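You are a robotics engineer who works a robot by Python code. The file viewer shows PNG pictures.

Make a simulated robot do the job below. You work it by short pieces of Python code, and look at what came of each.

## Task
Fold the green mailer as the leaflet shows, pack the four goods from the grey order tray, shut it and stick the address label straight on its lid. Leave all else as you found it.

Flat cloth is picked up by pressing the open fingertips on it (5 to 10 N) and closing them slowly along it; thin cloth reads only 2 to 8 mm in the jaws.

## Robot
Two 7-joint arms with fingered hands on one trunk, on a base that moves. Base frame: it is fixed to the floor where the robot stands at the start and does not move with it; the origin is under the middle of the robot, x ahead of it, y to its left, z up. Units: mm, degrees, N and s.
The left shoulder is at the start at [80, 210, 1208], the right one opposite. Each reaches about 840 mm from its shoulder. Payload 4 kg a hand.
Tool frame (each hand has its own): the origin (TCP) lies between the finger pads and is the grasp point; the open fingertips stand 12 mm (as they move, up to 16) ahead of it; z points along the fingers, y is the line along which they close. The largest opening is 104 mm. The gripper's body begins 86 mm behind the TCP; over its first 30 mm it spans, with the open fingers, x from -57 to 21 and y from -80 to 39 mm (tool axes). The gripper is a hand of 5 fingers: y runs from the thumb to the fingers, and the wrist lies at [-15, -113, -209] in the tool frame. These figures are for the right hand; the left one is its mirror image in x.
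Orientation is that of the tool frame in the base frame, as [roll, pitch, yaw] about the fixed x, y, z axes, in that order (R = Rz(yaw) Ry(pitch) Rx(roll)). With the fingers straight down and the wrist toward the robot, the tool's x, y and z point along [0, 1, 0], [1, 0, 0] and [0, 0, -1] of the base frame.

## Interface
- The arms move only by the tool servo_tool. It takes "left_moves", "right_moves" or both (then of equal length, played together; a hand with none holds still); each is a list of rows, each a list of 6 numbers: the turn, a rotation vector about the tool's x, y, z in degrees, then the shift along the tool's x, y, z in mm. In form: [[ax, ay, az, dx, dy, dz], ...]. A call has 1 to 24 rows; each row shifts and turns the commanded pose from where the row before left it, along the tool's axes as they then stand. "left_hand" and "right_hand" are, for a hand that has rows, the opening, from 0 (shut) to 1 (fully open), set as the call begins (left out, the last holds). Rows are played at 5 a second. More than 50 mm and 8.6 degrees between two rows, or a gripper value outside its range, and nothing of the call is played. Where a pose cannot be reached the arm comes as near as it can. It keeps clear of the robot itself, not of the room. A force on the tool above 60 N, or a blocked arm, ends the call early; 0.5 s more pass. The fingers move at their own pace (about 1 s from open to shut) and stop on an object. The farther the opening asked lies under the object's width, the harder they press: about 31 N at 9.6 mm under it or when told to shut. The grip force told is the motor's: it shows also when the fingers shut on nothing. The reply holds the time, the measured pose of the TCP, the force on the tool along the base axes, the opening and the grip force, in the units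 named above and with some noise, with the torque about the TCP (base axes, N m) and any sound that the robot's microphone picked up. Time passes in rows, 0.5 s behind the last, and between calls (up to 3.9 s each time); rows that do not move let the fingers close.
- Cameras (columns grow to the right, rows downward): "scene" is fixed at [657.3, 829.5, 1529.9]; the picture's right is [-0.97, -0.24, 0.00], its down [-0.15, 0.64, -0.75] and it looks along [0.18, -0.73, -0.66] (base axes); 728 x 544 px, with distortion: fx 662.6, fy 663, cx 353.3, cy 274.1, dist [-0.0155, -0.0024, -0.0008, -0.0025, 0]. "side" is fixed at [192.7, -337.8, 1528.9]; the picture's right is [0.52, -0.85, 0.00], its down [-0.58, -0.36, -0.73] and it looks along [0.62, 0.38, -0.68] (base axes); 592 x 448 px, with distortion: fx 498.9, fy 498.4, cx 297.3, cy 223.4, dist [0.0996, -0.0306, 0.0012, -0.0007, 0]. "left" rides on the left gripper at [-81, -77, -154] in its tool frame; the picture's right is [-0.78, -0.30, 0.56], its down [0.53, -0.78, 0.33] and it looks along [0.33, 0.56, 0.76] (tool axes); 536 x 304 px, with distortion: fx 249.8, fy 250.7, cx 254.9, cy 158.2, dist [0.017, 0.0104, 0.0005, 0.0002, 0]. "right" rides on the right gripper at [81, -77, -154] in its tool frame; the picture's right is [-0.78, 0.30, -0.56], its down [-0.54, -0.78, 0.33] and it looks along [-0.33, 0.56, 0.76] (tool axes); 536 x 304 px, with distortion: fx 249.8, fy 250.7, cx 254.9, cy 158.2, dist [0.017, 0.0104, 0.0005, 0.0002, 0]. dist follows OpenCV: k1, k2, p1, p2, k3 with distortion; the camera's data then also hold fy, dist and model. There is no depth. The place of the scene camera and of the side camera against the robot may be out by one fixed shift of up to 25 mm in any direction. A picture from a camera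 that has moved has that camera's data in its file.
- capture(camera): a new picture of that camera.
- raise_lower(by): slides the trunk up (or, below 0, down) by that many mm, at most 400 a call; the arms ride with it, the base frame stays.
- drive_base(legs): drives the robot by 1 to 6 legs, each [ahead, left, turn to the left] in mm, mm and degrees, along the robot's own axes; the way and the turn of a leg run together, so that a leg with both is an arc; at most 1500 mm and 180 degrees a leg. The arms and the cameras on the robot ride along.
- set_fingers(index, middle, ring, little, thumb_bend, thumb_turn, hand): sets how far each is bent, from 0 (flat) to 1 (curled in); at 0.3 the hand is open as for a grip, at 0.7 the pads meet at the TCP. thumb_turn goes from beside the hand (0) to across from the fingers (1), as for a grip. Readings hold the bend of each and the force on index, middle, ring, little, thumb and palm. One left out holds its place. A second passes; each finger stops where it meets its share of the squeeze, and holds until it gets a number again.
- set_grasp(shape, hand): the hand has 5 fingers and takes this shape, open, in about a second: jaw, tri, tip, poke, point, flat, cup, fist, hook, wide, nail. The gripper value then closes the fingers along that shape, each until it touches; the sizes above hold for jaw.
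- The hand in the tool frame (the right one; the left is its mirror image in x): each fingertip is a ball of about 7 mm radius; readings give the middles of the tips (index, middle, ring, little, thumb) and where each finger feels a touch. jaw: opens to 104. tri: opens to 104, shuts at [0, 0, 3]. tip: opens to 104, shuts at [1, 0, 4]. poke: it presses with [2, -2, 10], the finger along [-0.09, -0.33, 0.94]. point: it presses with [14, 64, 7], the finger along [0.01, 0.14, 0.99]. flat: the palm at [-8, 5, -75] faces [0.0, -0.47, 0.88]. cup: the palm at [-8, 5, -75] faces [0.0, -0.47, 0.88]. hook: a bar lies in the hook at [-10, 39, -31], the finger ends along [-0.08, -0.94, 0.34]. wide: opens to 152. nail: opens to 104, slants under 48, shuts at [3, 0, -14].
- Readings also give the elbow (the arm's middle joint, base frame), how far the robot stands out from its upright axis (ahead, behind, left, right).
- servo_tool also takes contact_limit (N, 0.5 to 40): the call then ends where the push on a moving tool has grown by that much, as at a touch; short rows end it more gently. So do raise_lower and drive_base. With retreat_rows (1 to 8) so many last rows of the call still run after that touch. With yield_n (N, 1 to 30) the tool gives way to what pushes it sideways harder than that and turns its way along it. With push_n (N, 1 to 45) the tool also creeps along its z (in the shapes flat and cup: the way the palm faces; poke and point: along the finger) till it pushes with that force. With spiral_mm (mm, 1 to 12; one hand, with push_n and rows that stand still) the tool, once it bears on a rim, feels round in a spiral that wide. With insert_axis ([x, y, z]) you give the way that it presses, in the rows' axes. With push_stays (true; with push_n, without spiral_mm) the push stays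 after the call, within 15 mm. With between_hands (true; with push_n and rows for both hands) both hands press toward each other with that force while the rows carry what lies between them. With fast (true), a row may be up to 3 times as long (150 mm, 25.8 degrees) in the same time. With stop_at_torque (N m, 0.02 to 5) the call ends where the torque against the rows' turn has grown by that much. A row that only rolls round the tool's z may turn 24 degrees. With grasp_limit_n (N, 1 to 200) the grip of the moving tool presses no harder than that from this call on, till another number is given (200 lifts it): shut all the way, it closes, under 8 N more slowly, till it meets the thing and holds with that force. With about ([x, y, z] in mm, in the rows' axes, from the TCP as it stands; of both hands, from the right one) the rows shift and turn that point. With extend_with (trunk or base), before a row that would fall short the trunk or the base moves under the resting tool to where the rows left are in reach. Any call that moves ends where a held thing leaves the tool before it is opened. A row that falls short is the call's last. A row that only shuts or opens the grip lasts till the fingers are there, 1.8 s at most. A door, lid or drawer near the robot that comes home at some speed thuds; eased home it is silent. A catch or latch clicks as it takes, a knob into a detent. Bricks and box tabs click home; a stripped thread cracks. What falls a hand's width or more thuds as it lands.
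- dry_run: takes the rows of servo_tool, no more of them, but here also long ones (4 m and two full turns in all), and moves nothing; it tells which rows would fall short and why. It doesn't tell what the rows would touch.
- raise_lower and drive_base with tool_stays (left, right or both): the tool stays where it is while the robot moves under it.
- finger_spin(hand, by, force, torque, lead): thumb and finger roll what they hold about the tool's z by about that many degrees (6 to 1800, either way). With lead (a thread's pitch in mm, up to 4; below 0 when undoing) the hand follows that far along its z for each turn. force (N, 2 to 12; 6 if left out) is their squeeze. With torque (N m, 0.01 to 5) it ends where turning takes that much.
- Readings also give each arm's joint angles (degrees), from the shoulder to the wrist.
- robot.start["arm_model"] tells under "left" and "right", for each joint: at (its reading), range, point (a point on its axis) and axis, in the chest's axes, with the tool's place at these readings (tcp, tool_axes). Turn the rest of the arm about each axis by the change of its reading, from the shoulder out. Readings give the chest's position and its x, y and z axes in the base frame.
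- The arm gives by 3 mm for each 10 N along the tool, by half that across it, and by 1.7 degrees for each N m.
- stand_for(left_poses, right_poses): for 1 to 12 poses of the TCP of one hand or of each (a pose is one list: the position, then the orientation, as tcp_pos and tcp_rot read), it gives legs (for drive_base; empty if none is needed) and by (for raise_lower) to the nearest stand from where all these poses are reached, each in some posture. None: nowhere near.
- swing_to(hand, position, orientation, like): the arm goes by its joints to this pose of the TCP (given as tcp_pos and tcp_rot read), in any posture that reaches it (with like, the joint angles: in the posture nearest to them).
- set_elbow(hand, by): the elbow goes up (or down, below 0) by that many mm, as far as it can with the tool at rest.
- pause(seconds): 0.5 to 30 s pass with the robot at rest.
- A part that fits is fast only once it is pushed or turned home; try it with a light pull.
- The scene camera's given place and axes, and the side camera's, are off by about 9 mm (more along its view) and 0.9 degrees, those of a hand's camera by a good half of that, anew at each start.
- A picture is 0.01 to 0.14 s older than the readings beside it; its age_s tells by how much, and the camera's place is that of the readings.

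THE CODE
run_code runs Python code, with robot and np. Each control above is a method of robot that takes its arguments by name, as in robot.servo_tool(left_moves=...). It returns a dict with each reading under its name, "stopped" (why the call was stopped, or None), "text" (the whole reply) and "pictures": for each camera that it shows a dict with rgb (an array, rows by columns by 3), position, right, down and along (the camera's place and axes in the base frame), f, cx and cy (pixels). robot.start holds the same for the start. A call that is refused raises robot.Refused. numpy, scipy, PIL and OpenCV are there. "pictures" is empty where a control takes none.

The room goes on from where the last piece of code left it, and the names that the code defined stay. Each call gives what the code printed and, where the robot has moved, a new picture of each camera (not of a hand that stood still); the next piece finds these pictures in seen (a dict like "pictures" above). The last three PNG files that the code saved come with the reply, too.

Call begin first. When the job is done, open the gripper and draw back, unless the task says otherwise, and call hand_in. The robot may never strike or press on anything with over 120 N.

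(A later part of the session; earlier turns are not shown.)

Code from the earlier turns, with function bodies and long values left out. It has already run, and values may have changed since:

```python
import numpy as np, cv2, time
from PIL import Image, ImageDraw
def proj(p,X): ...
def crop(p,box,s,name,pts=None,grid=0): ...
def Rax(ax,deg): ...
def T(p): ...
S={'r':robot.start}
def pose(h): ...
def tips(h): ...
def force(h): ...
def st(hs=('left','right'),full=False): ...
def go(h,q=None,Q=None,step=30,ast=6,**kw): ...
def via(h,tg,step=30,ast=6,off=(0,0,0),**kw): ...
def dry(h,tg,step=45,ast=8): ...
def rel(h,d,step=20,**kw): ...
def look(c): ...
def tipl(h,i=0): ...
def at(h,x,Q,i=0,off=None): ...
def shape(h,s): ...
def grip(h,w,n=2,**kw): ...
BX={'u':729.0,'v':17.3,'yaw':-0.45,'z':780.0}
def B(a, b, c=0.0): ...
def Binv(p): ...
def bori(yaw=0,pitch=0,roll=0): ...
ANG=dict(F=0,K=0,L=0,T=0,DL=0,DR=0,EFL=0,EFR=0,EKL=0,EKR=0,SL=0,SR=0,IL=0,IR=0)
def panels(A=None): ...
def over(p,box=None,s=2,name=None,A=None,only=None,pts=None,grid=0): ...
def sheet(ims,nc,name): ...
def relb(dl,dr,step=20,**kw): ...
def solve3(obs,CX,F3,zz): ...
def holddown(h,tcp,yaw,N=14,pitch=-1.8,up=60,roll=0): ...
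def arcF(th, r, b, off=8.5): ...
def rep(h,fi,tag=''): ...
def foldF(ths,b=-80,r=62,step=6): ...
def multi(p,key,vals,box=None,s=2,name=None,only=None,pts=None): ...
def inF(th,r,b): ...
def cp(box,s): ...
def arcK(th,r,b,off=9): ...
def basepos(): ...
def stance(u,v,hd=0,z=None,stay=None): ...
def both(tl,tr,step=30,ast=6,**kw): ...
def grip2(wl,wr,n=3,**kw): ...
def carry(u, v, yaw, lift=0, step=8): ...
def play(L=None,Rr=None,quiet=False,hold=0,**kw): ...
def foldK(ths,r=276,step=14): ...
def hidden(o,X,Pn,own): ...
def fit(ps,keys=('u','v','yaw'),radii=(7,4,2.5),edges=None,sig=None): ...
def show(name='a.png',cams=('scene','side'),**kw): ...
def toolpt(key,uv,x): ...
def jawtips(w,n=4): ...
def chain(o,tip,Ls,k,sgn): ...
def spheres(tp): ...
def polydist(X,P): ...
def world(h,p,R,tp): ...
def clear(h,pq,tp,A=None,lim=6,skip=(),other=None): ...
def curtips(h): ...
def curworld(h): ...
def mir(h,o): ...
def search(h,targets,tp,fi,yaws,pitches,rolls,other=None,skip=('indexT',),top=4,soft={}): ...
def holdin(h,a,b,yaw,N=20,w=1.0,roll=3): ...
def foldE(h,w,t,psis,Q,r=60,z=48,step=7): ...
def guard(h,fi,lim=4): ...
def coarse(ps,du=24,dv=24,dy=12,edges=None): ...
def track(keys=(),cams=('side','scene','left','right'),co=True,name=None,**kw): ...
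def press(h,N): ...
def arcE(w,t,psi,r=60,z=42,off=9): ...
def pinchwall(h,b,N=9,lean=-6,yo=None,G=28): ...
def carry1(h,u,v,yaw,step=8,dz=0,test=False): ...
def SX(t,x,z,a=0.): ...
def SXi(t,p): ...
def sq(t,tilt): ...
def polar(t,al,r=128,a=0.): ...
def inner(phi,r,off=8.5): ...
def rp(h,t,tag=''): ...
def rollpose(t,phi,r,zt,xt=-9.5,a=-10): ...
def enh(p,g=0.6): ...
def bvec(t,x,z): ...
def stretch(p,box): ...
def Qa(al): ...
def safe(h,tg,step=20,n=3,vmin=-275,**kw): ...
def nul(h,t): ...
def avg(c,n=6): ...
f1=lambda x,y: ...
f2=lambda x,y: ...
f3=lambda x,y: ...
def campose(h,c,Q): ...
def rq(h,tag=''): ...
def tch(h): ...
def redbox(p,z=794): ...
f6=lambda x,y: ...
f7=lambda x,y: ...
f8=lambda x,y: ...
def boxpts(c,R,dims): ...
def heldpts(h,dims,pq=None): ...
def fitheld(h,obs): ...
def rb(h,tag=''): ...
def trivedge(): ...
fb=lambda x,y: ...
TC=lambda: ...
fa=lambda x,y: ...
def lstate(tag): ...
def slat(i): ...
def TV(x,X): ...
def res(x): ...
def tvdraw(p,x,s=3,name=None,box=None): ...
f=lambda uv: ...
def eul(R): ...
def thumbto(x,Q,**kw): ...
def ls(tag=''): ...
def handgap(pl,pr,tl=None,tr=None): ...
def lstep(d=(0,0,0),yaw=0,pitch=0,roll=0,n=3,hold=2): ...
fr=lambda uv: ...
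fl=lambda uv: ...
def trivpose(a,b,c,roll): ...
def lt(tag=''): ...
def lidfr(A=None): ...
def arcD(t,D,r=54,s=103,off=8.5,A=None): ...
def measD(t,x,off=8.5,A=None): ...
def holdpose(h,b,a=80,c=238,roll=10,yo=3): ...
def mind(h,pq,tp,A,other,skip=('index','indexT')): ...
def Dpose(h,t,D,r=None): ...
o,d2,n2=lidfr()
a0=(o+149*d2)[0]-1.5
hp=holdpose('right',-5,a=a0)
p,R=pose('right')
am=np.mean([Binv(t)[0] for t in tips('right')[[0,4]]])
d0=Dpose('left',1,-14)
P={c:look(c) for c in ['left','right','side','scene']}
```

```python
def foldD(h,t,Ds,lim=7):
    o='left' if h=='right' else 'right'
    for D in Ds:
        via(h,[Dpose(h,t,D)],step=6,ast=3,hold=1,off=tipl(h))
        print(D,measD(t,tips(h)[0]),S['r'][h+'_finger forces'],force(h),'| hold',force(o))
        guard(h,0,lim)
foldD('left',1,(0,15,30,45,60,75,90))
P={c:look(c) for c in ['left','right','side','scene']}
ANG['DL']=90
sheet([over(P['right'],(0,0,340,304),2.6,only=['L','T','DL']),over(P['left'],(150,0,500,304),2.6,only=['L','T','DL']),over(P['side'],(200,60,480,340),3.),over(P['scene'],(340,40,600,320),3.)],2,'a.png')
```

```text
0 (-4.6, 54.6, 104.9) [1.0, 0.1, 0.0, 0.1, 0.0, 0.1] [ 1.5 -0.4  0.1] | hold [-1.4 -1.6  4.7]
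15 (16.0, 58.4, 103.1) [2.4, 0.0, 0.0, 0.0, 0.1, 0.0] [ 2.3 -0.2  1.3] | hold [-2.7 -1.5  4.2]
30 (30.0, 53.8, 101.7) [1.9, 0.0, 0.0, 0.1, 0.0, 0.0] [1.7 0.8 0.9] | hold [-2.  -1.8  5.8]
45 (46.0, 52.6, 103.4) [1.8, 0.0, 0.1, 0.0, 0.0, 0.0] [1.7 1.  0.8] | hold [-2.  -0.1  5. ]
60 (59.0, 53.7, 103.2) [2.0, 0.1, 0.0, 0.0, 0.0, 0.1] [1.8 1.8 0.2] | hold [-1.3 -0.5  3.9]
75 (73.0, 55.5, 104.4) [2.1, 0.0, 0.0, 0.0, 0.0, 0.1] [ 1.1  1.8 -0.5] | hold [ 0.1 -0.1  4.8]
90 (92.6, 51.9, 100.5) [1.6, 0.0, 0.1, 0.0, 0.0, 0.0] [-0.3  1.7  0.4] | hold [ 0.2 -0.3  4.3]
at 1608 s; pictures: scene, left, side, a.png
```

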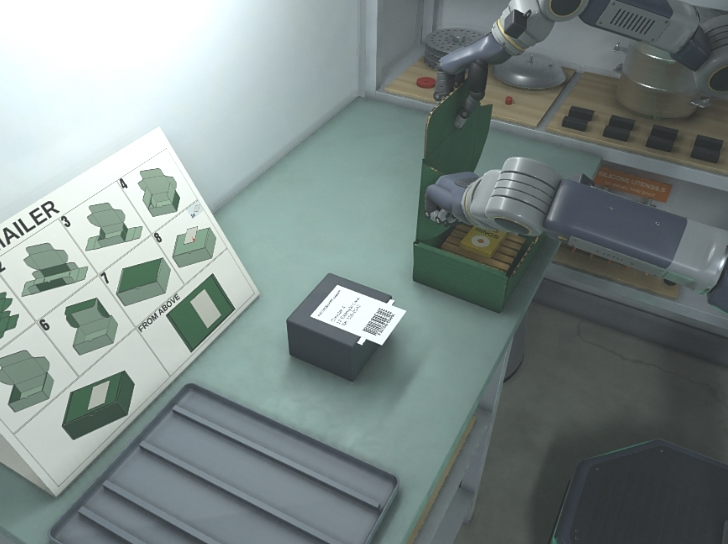

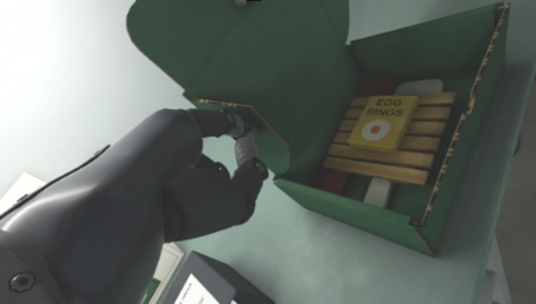

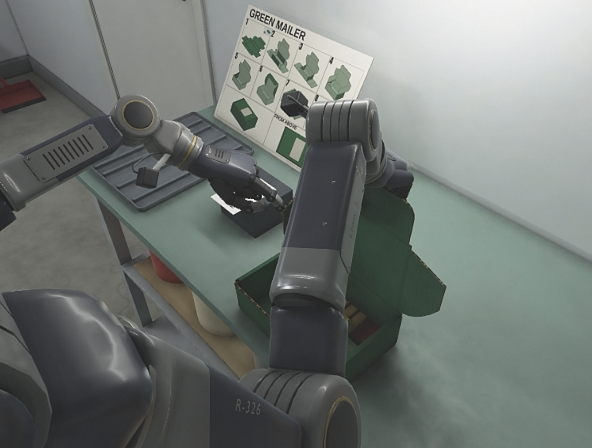

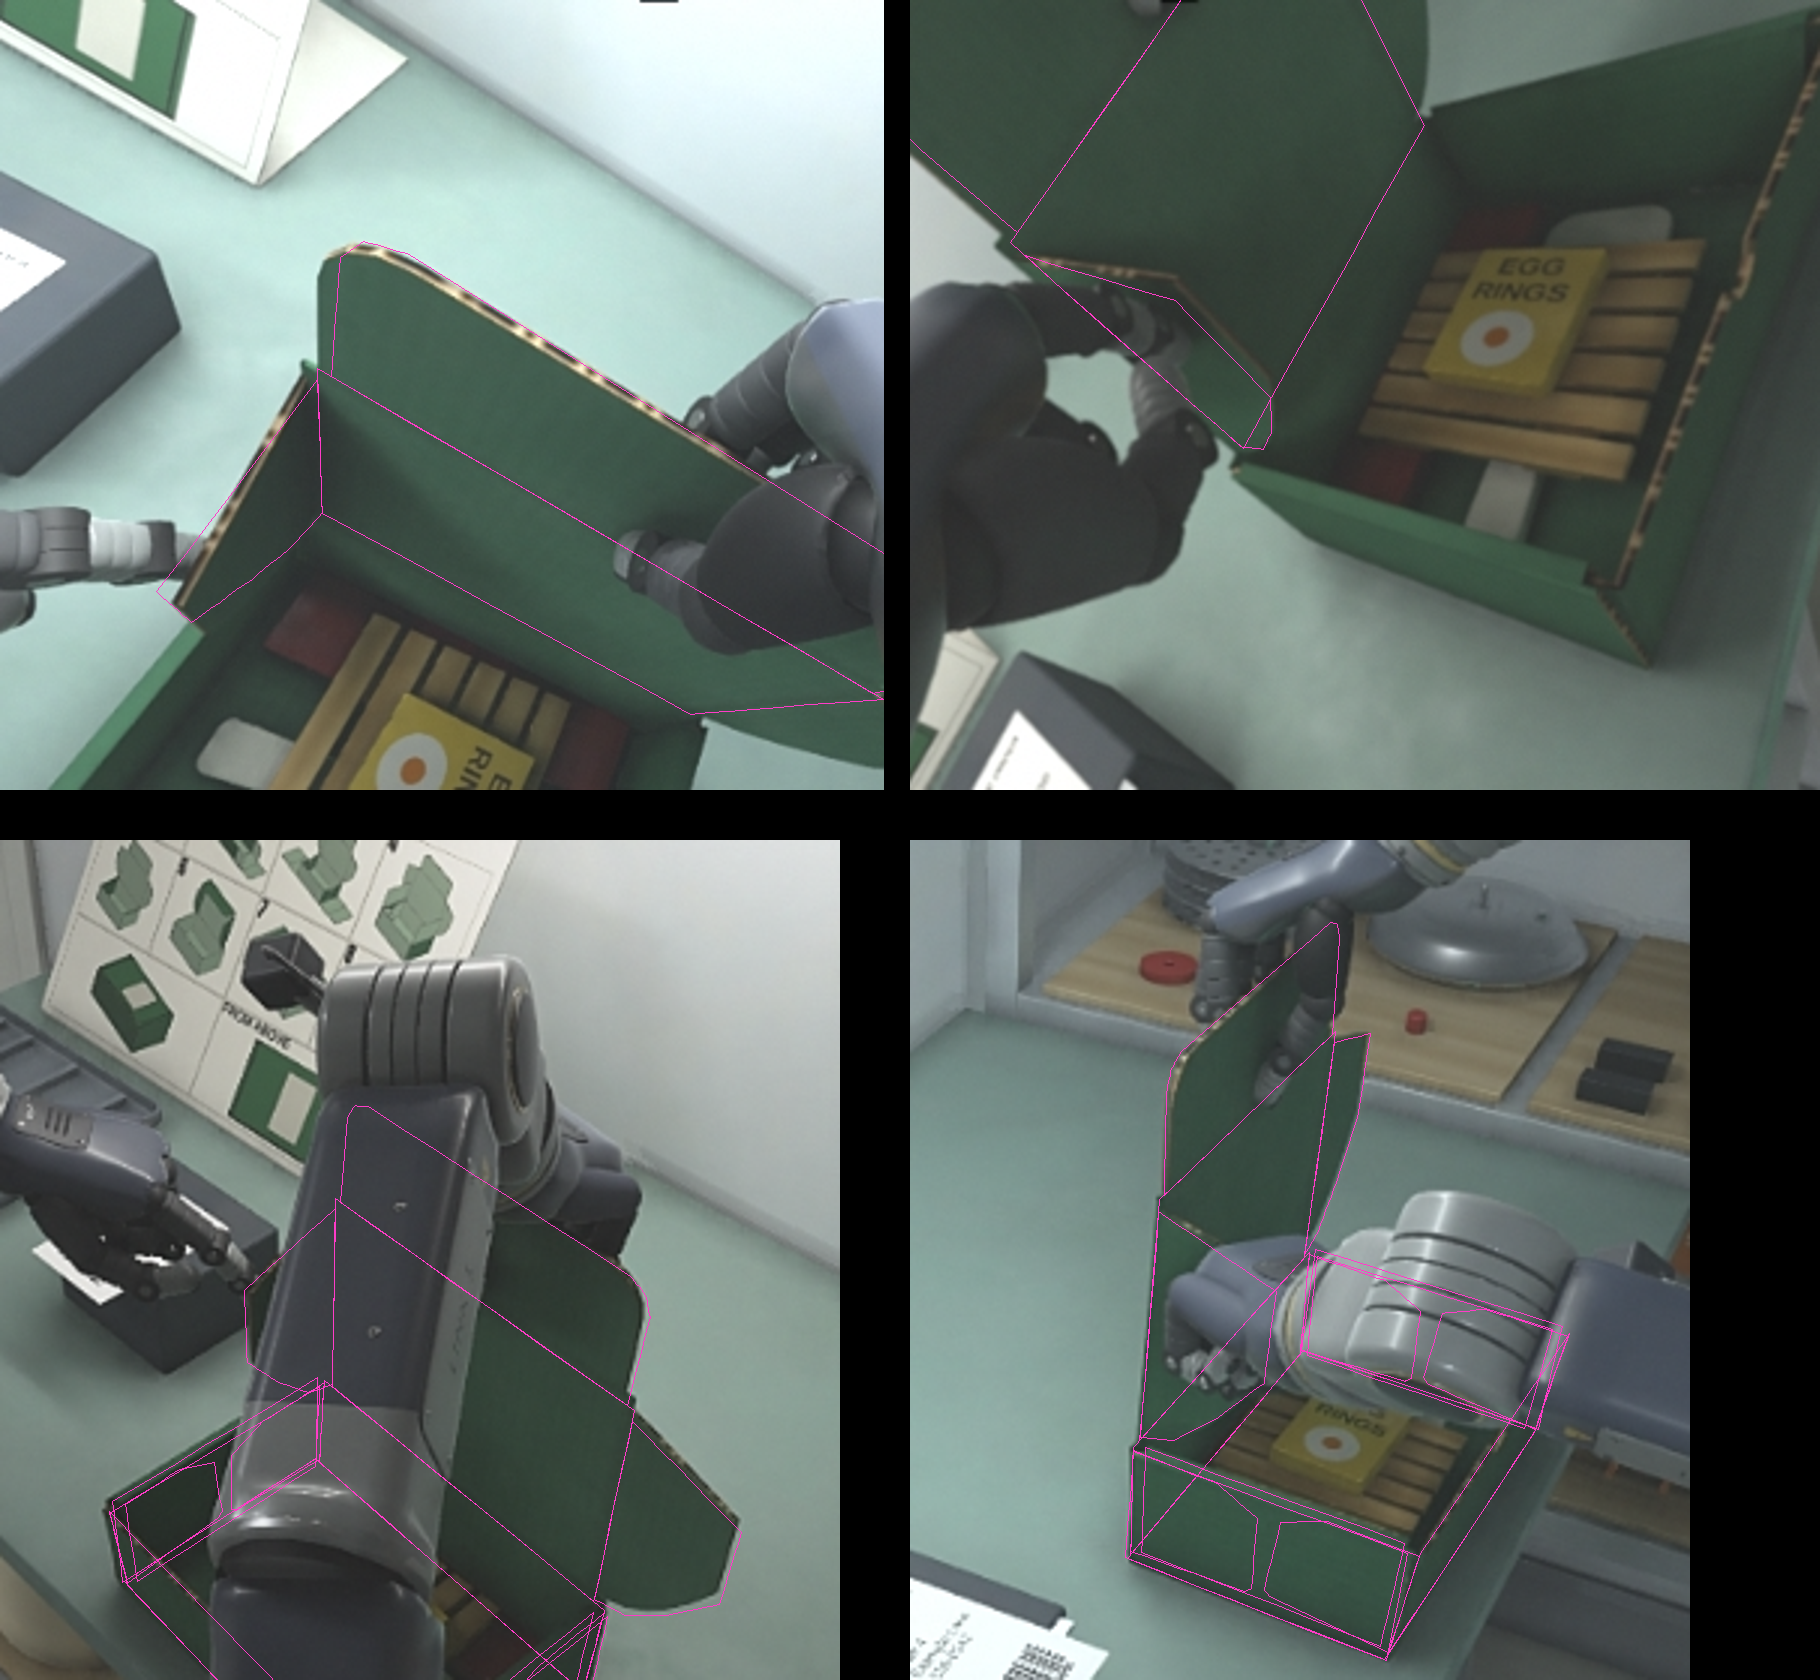

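```python
foldD('left',1,(103,114))
pa=look('right')
foldD('left',1,(100,88,76,62))
pb=look('right')
def dlines(p,key,angs,box,s):
    im=crop(p,box,s,None); d=ImageDraw.Draw(im)
    for a in angs:
        Pq=panels({key:a})[key][[5,4,3]]; uv=(proj(p,Pq)+.5-box[:2])*s
        d.line([tuple(x) for x in uv[:2]],fill=(255,60,200)); d.text(tuple(uv[1]+[0,4]),str(a),fill=(255,255,0))
    return im
sheet([dlines(pa,'DL',range(90,141,10),(20,110,220,304),4.8),dlines(pb,'DL',range(60,111,10),(20,110,220,304),4.8)],2,'a.png')
```

```text
103 (101.5, 52.1, 103.9) [1.8, 0.1, 0.1, 0.0, 0.0, 0.1] [-0.5  2.2 -0.6] | hold [-0.2  0.4  4.2]
114 (114.5, 51.7, 101.1) [1.8, 0.1, 0.1, 0.0, 0.0, 0.0] [-0.7  2.8 -0.7] | hold [-0.2  0.1  3.7]
100 (100.8, 51.3, 105.3) [0.9, 0.0, 0.0, 0.0, 0.0, 0.0] [-0.2  1.3 -0.4] | hold [-0.7  1.2  5.1]
88 (86.0, 54.1, 103.5) [0.4, 0.0, 0.1, 0.1, 0.0, 0.0] [-0.2  0.3  0.2] | hold [-0.6 -0.1  6.4]
76 (76.7, 52.3, 101.2) [0.1, 0.1, 0.1, 0.1, 0.0, 0.0] [ 0.6  0.1 -0.4] | hold [-0.4 -1.1  4.8]
62 (61.9, 53.4, 104.6) [0.0, 0.0, 0.0, 0.0, 0.0, 0.1] [-0.1  0.8  0.2] | hold [-0.2 -1.1  4.2]
at 1614 s; pictures: scene, left, side, a.png
```

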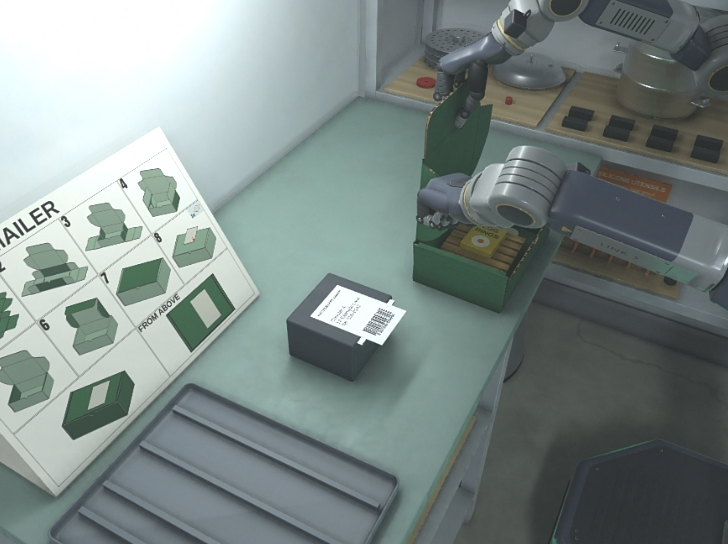

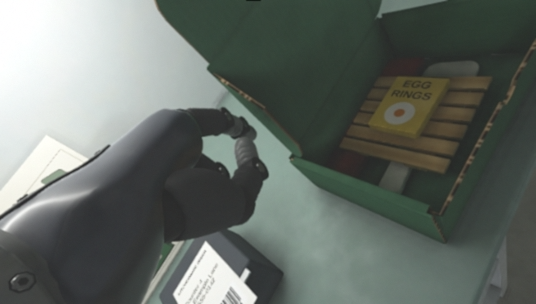

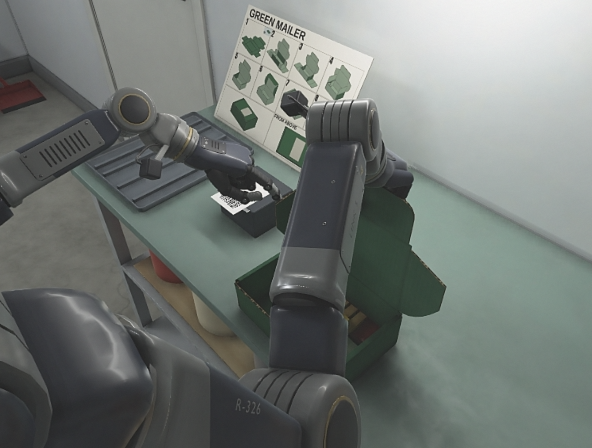

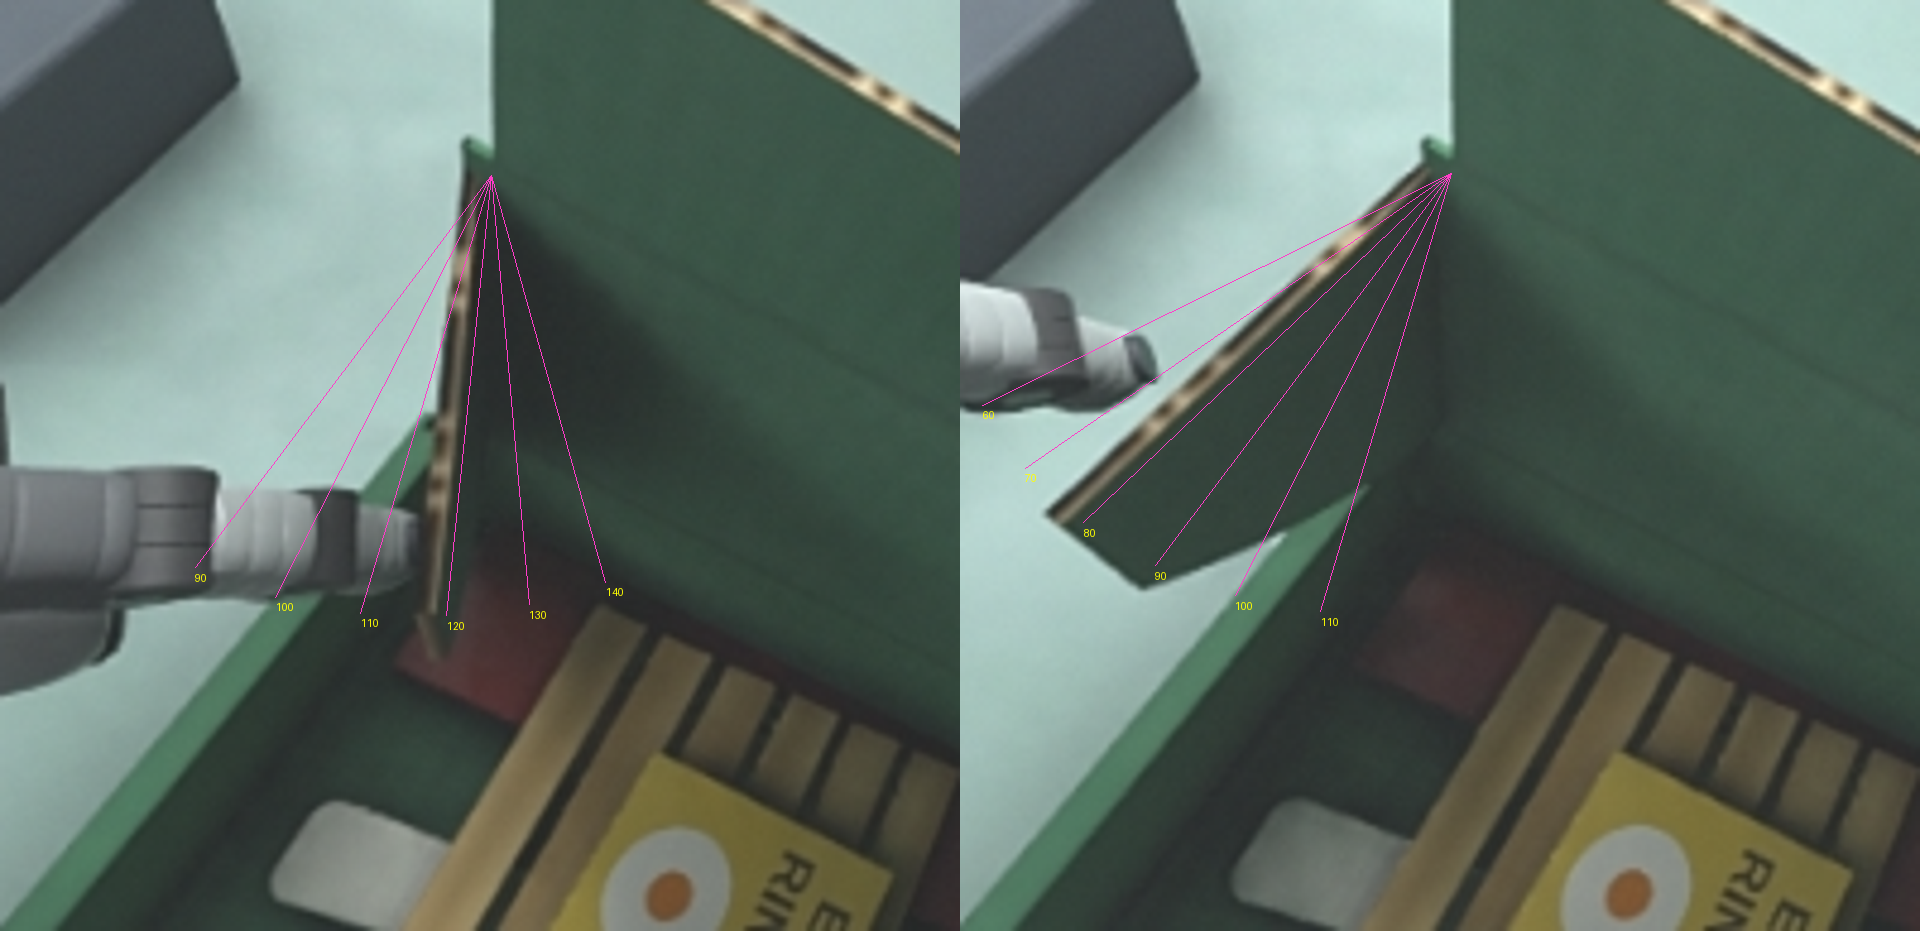

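```python
foldD('left',1,(90,112,120,127))
pa=look('right')
foldD('left',1,(108,90,72))
pb=look('right')
sheet([dlines(pa,'DL',range(90,141,10),(20,110,220,304),4.8),dlines(pb,'DL',range(60,111,10),(20,110,220,304),4.8)],2,'a.png')
```

```text
90 (89.9, 55.0, 101.5) [0.8, 0.0, 0.0, 0.0, 0.1, 0.1] [ 0.4  0.8 -0.6] | hold [-0.3 -0.7  5.1]
112 (111.3, 50.7, 103.6) [1.3, 0.0, 0.1, 0.0, 0.1, 0.1] [-0.1  2.2 -0.4] | hold [ 0.4 -1.2  3.9]
120 (120.7, 51.3, 103.1) [1.4, 0.0, 0.1, 0.0, 0.0, 0.0] [-0.6  1.3  0.9] | hold [-1.1 -0.8  3.9]
127 (127.6, 50.7, 101.0) [2.1, 0.0, 0.0, 0.0, 0.1, 0.0] [-0.8  2.5  0.8] | hold [-0.4 -0.5  4.8]
108 (108.7, 51.2, 106.9) [0.6, 0.0, 0.0, 0.1, 0.1, 0.1] [-0.4  0.3 -0.5] | hold [-0.8 -0.5  3.4]
90 (87.9, 54.0, 103.1) [0.1, 0.0, 0.0, 0.0, 0.0, 0.1] [-0.4  0.2  0.4] | hold [-0.   0.4  5. ]
72 (72.9, 53.0, 102.7) [0.0, 0.0, 0.0, 0.0, 0.1, 0.1] [-0.6 -0.2 -0.3] | hold [-0.   0.5  4.7]
at 1622 s; pictures: scene, left, side, a.png
```

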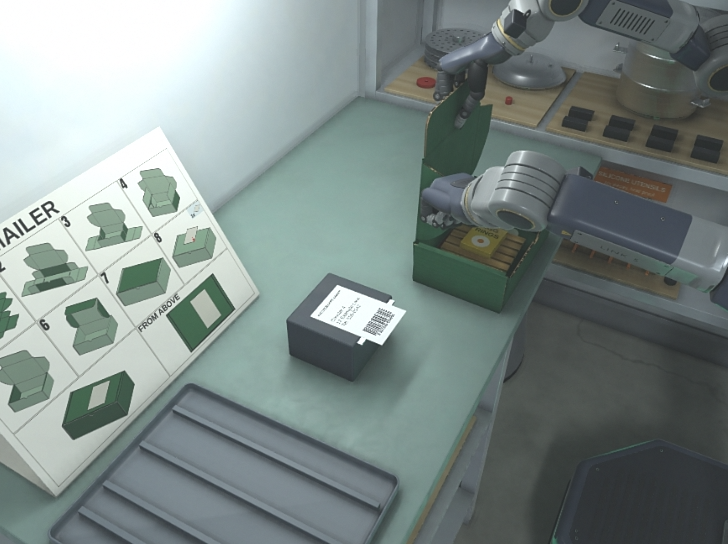

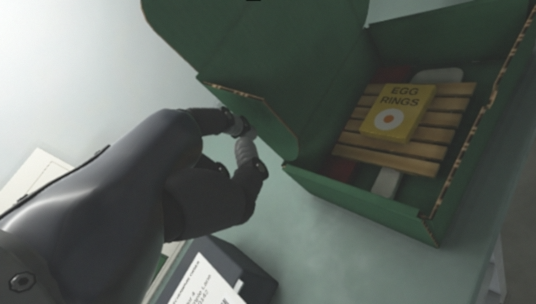

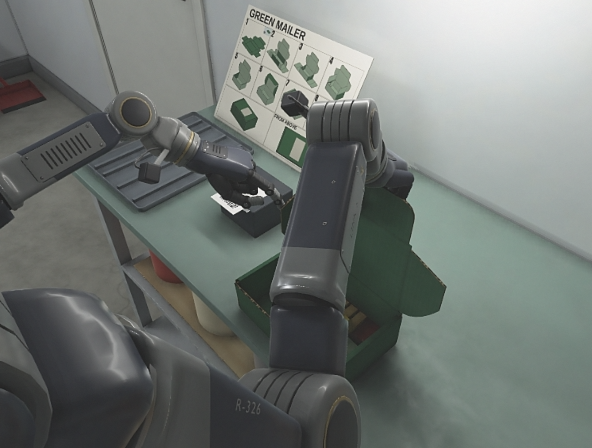

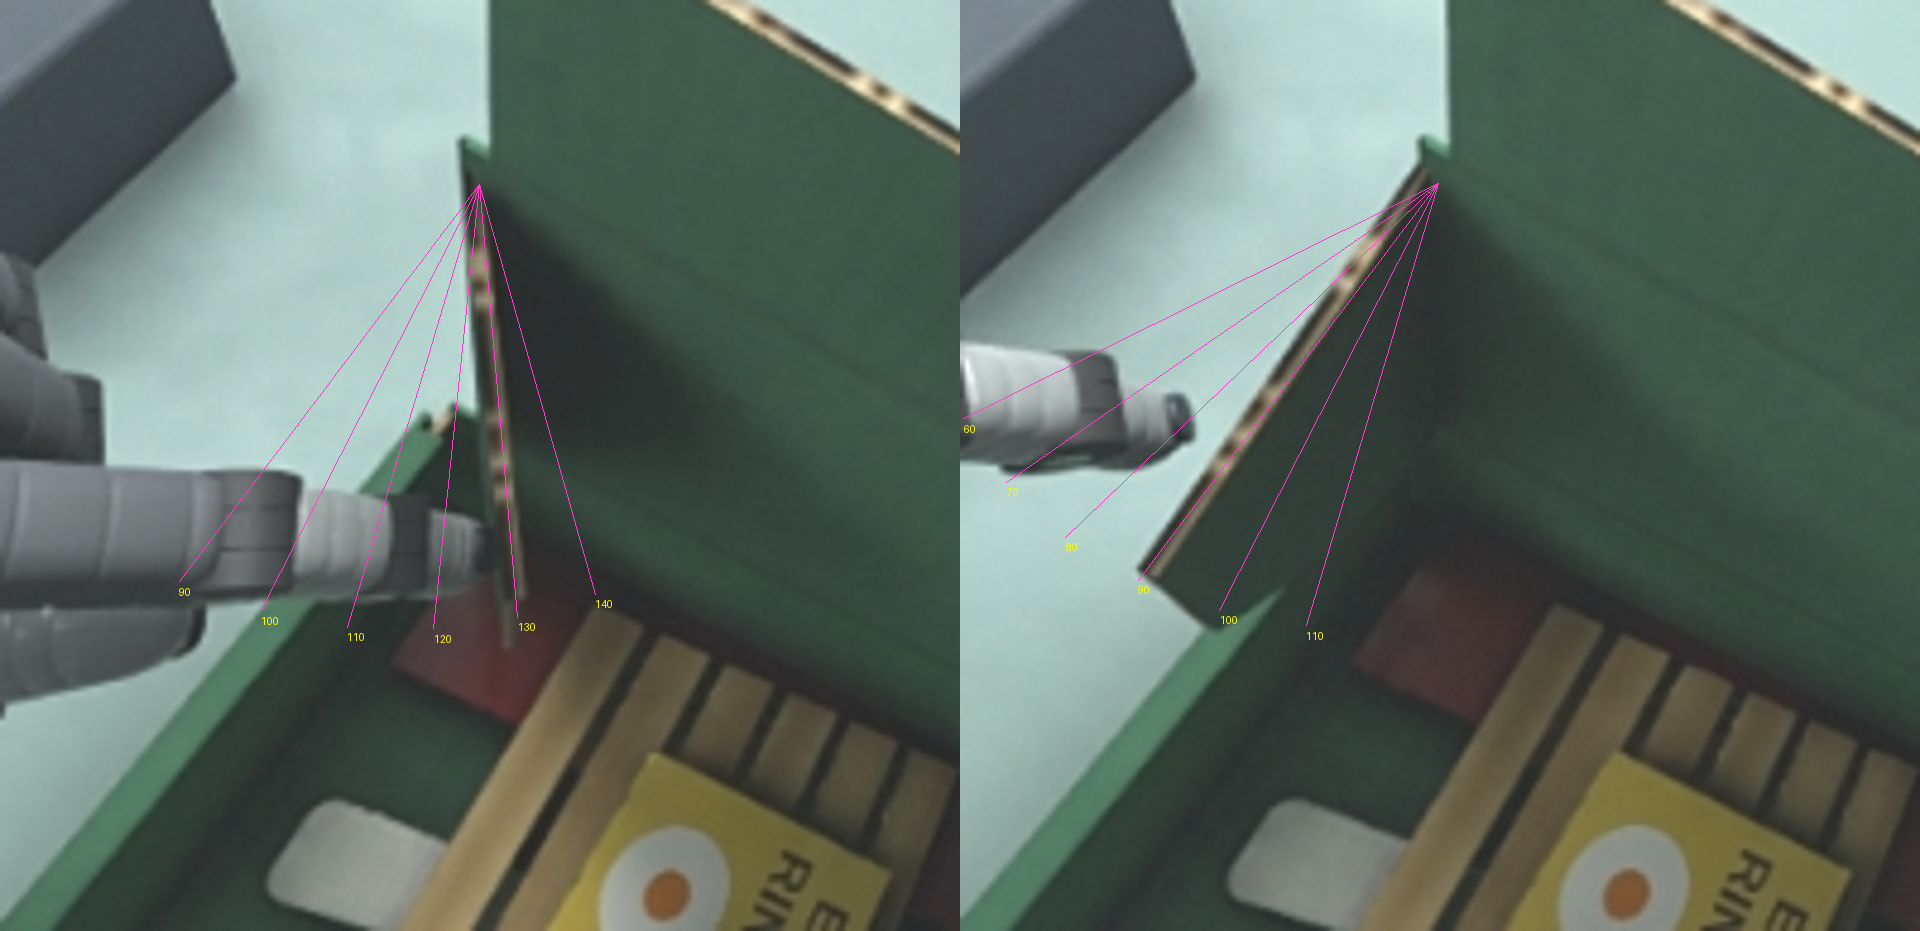

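```python
ANG['DL']=91
p,R=pose('left')
via('left',[(p+[-5,25,15],R),(B(-20,250,320),bori(-25,-5,0))],step=22)
rel('right',(0,0,1.2),step=2,hold=1); grip('right',0.5,4); st(('right',))
p,R=pose('right')
via('right',[(p+[-6,0,50],R),(p+[-12,0,95],R),(B(-20,-200,320),bori(25,-5,0))],step=22)
shape('right','point'); shape('left','jaw'); grip('left',0.5,2)
hp=holdpose('left',5,a=70)
via('left',[(B(-10,130,335),bori(-12,0,-5)),(B(62,5,330),hp[1])],step=25,hold=1)
ps=track(('L','T','DR'),co=False)
sheet([over(ps[3],(0,0,340,304),2.6,only=['L','T','DL','DR','F']),over(ps[2],(150,0,536,304),2.4,only=['L','T','DL','DR']),over(ps[0],(200,100,480,380),3.),over(ps[1],(340,40,600,320),3.)],2,'a.png')
```

```text
R p [ 738.5   63.3 1016. ] rot [9.8 0.  0.5] F [-1.1 -0.4  0.1] w 52.1 ff [0.0, 0.1, 0.0, 0.0, 0.1, 0.0]
fit {'u': 655.6, 'v': 71.8, 'yaw': -2.4, 'L': 3.3, 'T': -0.2, 'DR': -0.6} n [53, 110, 13, 61] med 0.47
at 1639 s; pictures: scene, right, left, side, a.png
```

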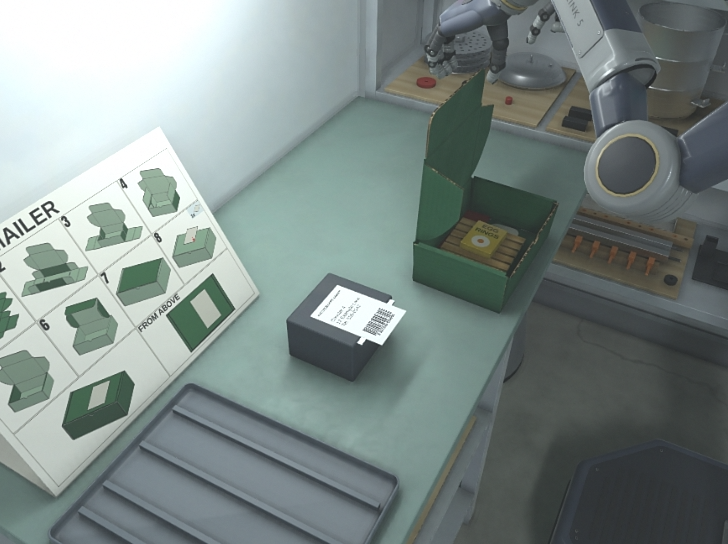

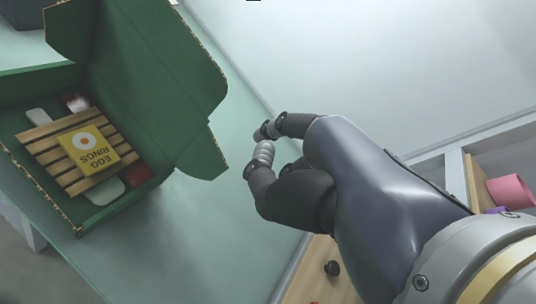

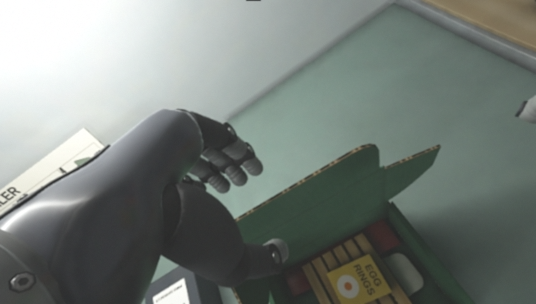

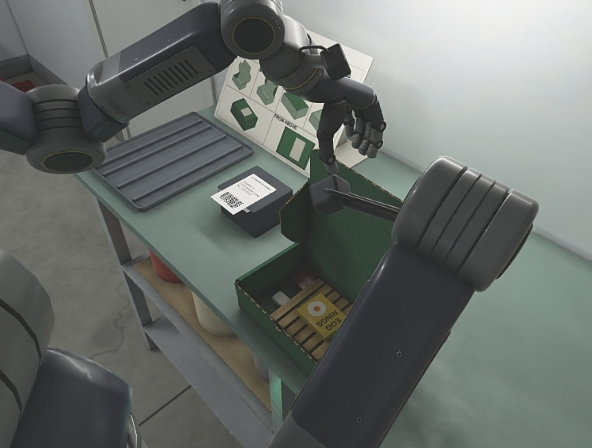

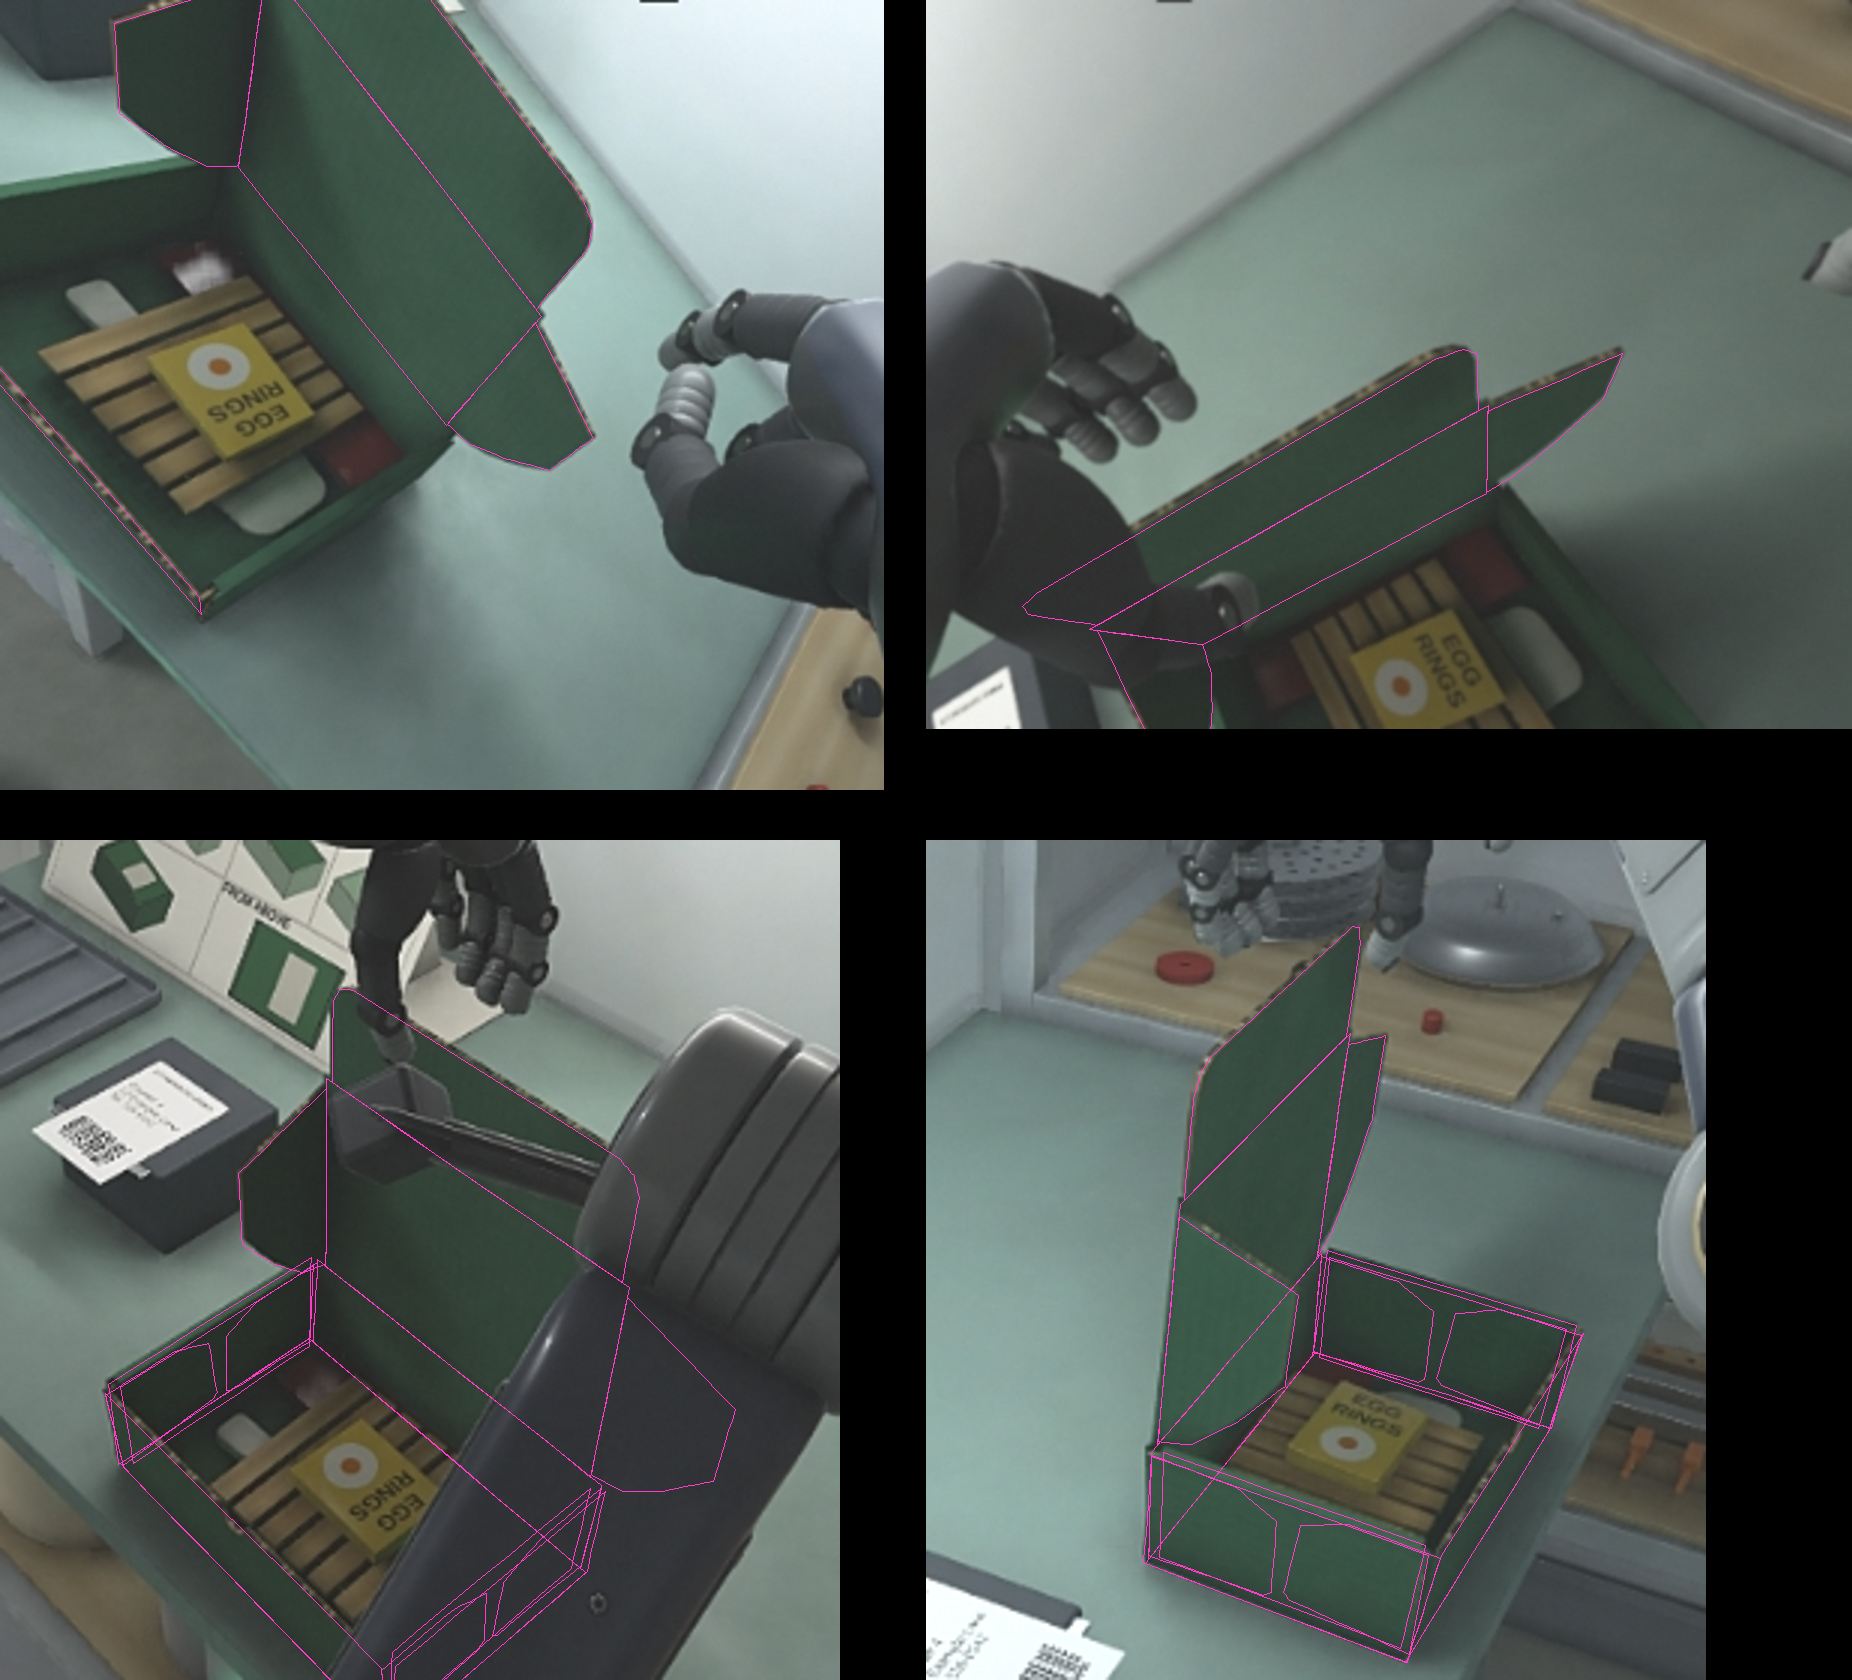

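```python
o,d2,n2=lidfr(); a0=(o+149*d2)[0]+0.5; print('a0',a0)
hp=holdpose('left',5,a=a0)
via('left',[(B(a0-2,5,285),hp[1]),hp],step=12,hold=1)
grip('left',0,7,grasp_limit_n=24); st(('left',))
am=np.mean([Binv(t)[0] for t in tips('left')[[0,4]]]); print(am)
p,R=pose('left'); go('left',p+Rax('z',BX['yaw'])@[79-am,0,0],R,step=3,hold=1)
rel('left',(0,0,-0.5),push_n=5,push_stays=True,hold=5); st(('left',))
am=np.mean([Binv(t)[0] for t in tips('left')[[0,4]]])
ANG['L']=float(90-ANG['K']+np.degrees(np.arctan2(lidfr()[0][0]-am,160))); ANG['T']=0; print(ANG['L'])
d0=Dpose('right',-1,-14)
print(clear('right',d0,curtips('right'),lim=10,other=curworld('left')))
print(dry('right',[Dpose('right',-1,D) for D in (-14,30,60,90,130)]).split('\n')[0])
via('right',[(d0[0]+[-10,-15,70],d0[1]),(d0[0]+[0,0,35],d0[1]),d0],step=18,hold=1)
print(measD(-1,tips('right')[0]),S['r']['right_finger forces'],force('left'),T(S['r']['right_elbow']))
ps=track(('L','T','DR'),co=False)
sheet([over(ps[3],(0,0,340,304),2.6,only=['L','T','DL','DR','F']),over(ps[2],(150,0,536,304),2.4,only=['L','T','DL','DR']),over(ps[0],(200,100,480,380),3.),over(ps[1],(340,40,600,320),3.)],2,'a.png')
```

```text
a0 78.32228793673563
L p [ 735.3   73.4 1017.1] rot [-9.7 -0.1 -5.8] F [-0.5  1.4  0.1] w 0.0 ff [11.3, 5.9, 3.9, 0.4, 21.8, 0.0]
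78.44082884260806
L p [ 736.8   73.6 1016.8] rot [-9.8 -0.4 -5.7] F [0.5 0.9 5.1] w 0.0 ff [11.7, 6.2, 4.5, 0.2, 22.8, 0.0]
2.485990215078452
{'index-DR': 5, 'thumbT-DR': 5}
every row is in reach
(-13.4, 55.5, 102.9) [1.0, 0.0, 0.0, 0.0, 0.1, 0.0] [-0.6  0.3  5.9] [ 281.  -181.8 1069.7]
fit {'u': 655.6, 'v': 64.1, 'yaw': 2.0, 'L': 1.9, 'T': 3.1, 'DR': 8.2} n [22, 92, 16, 42] med 0.45
at 1649 s; pictures: scene, right, left, side, a.png
```

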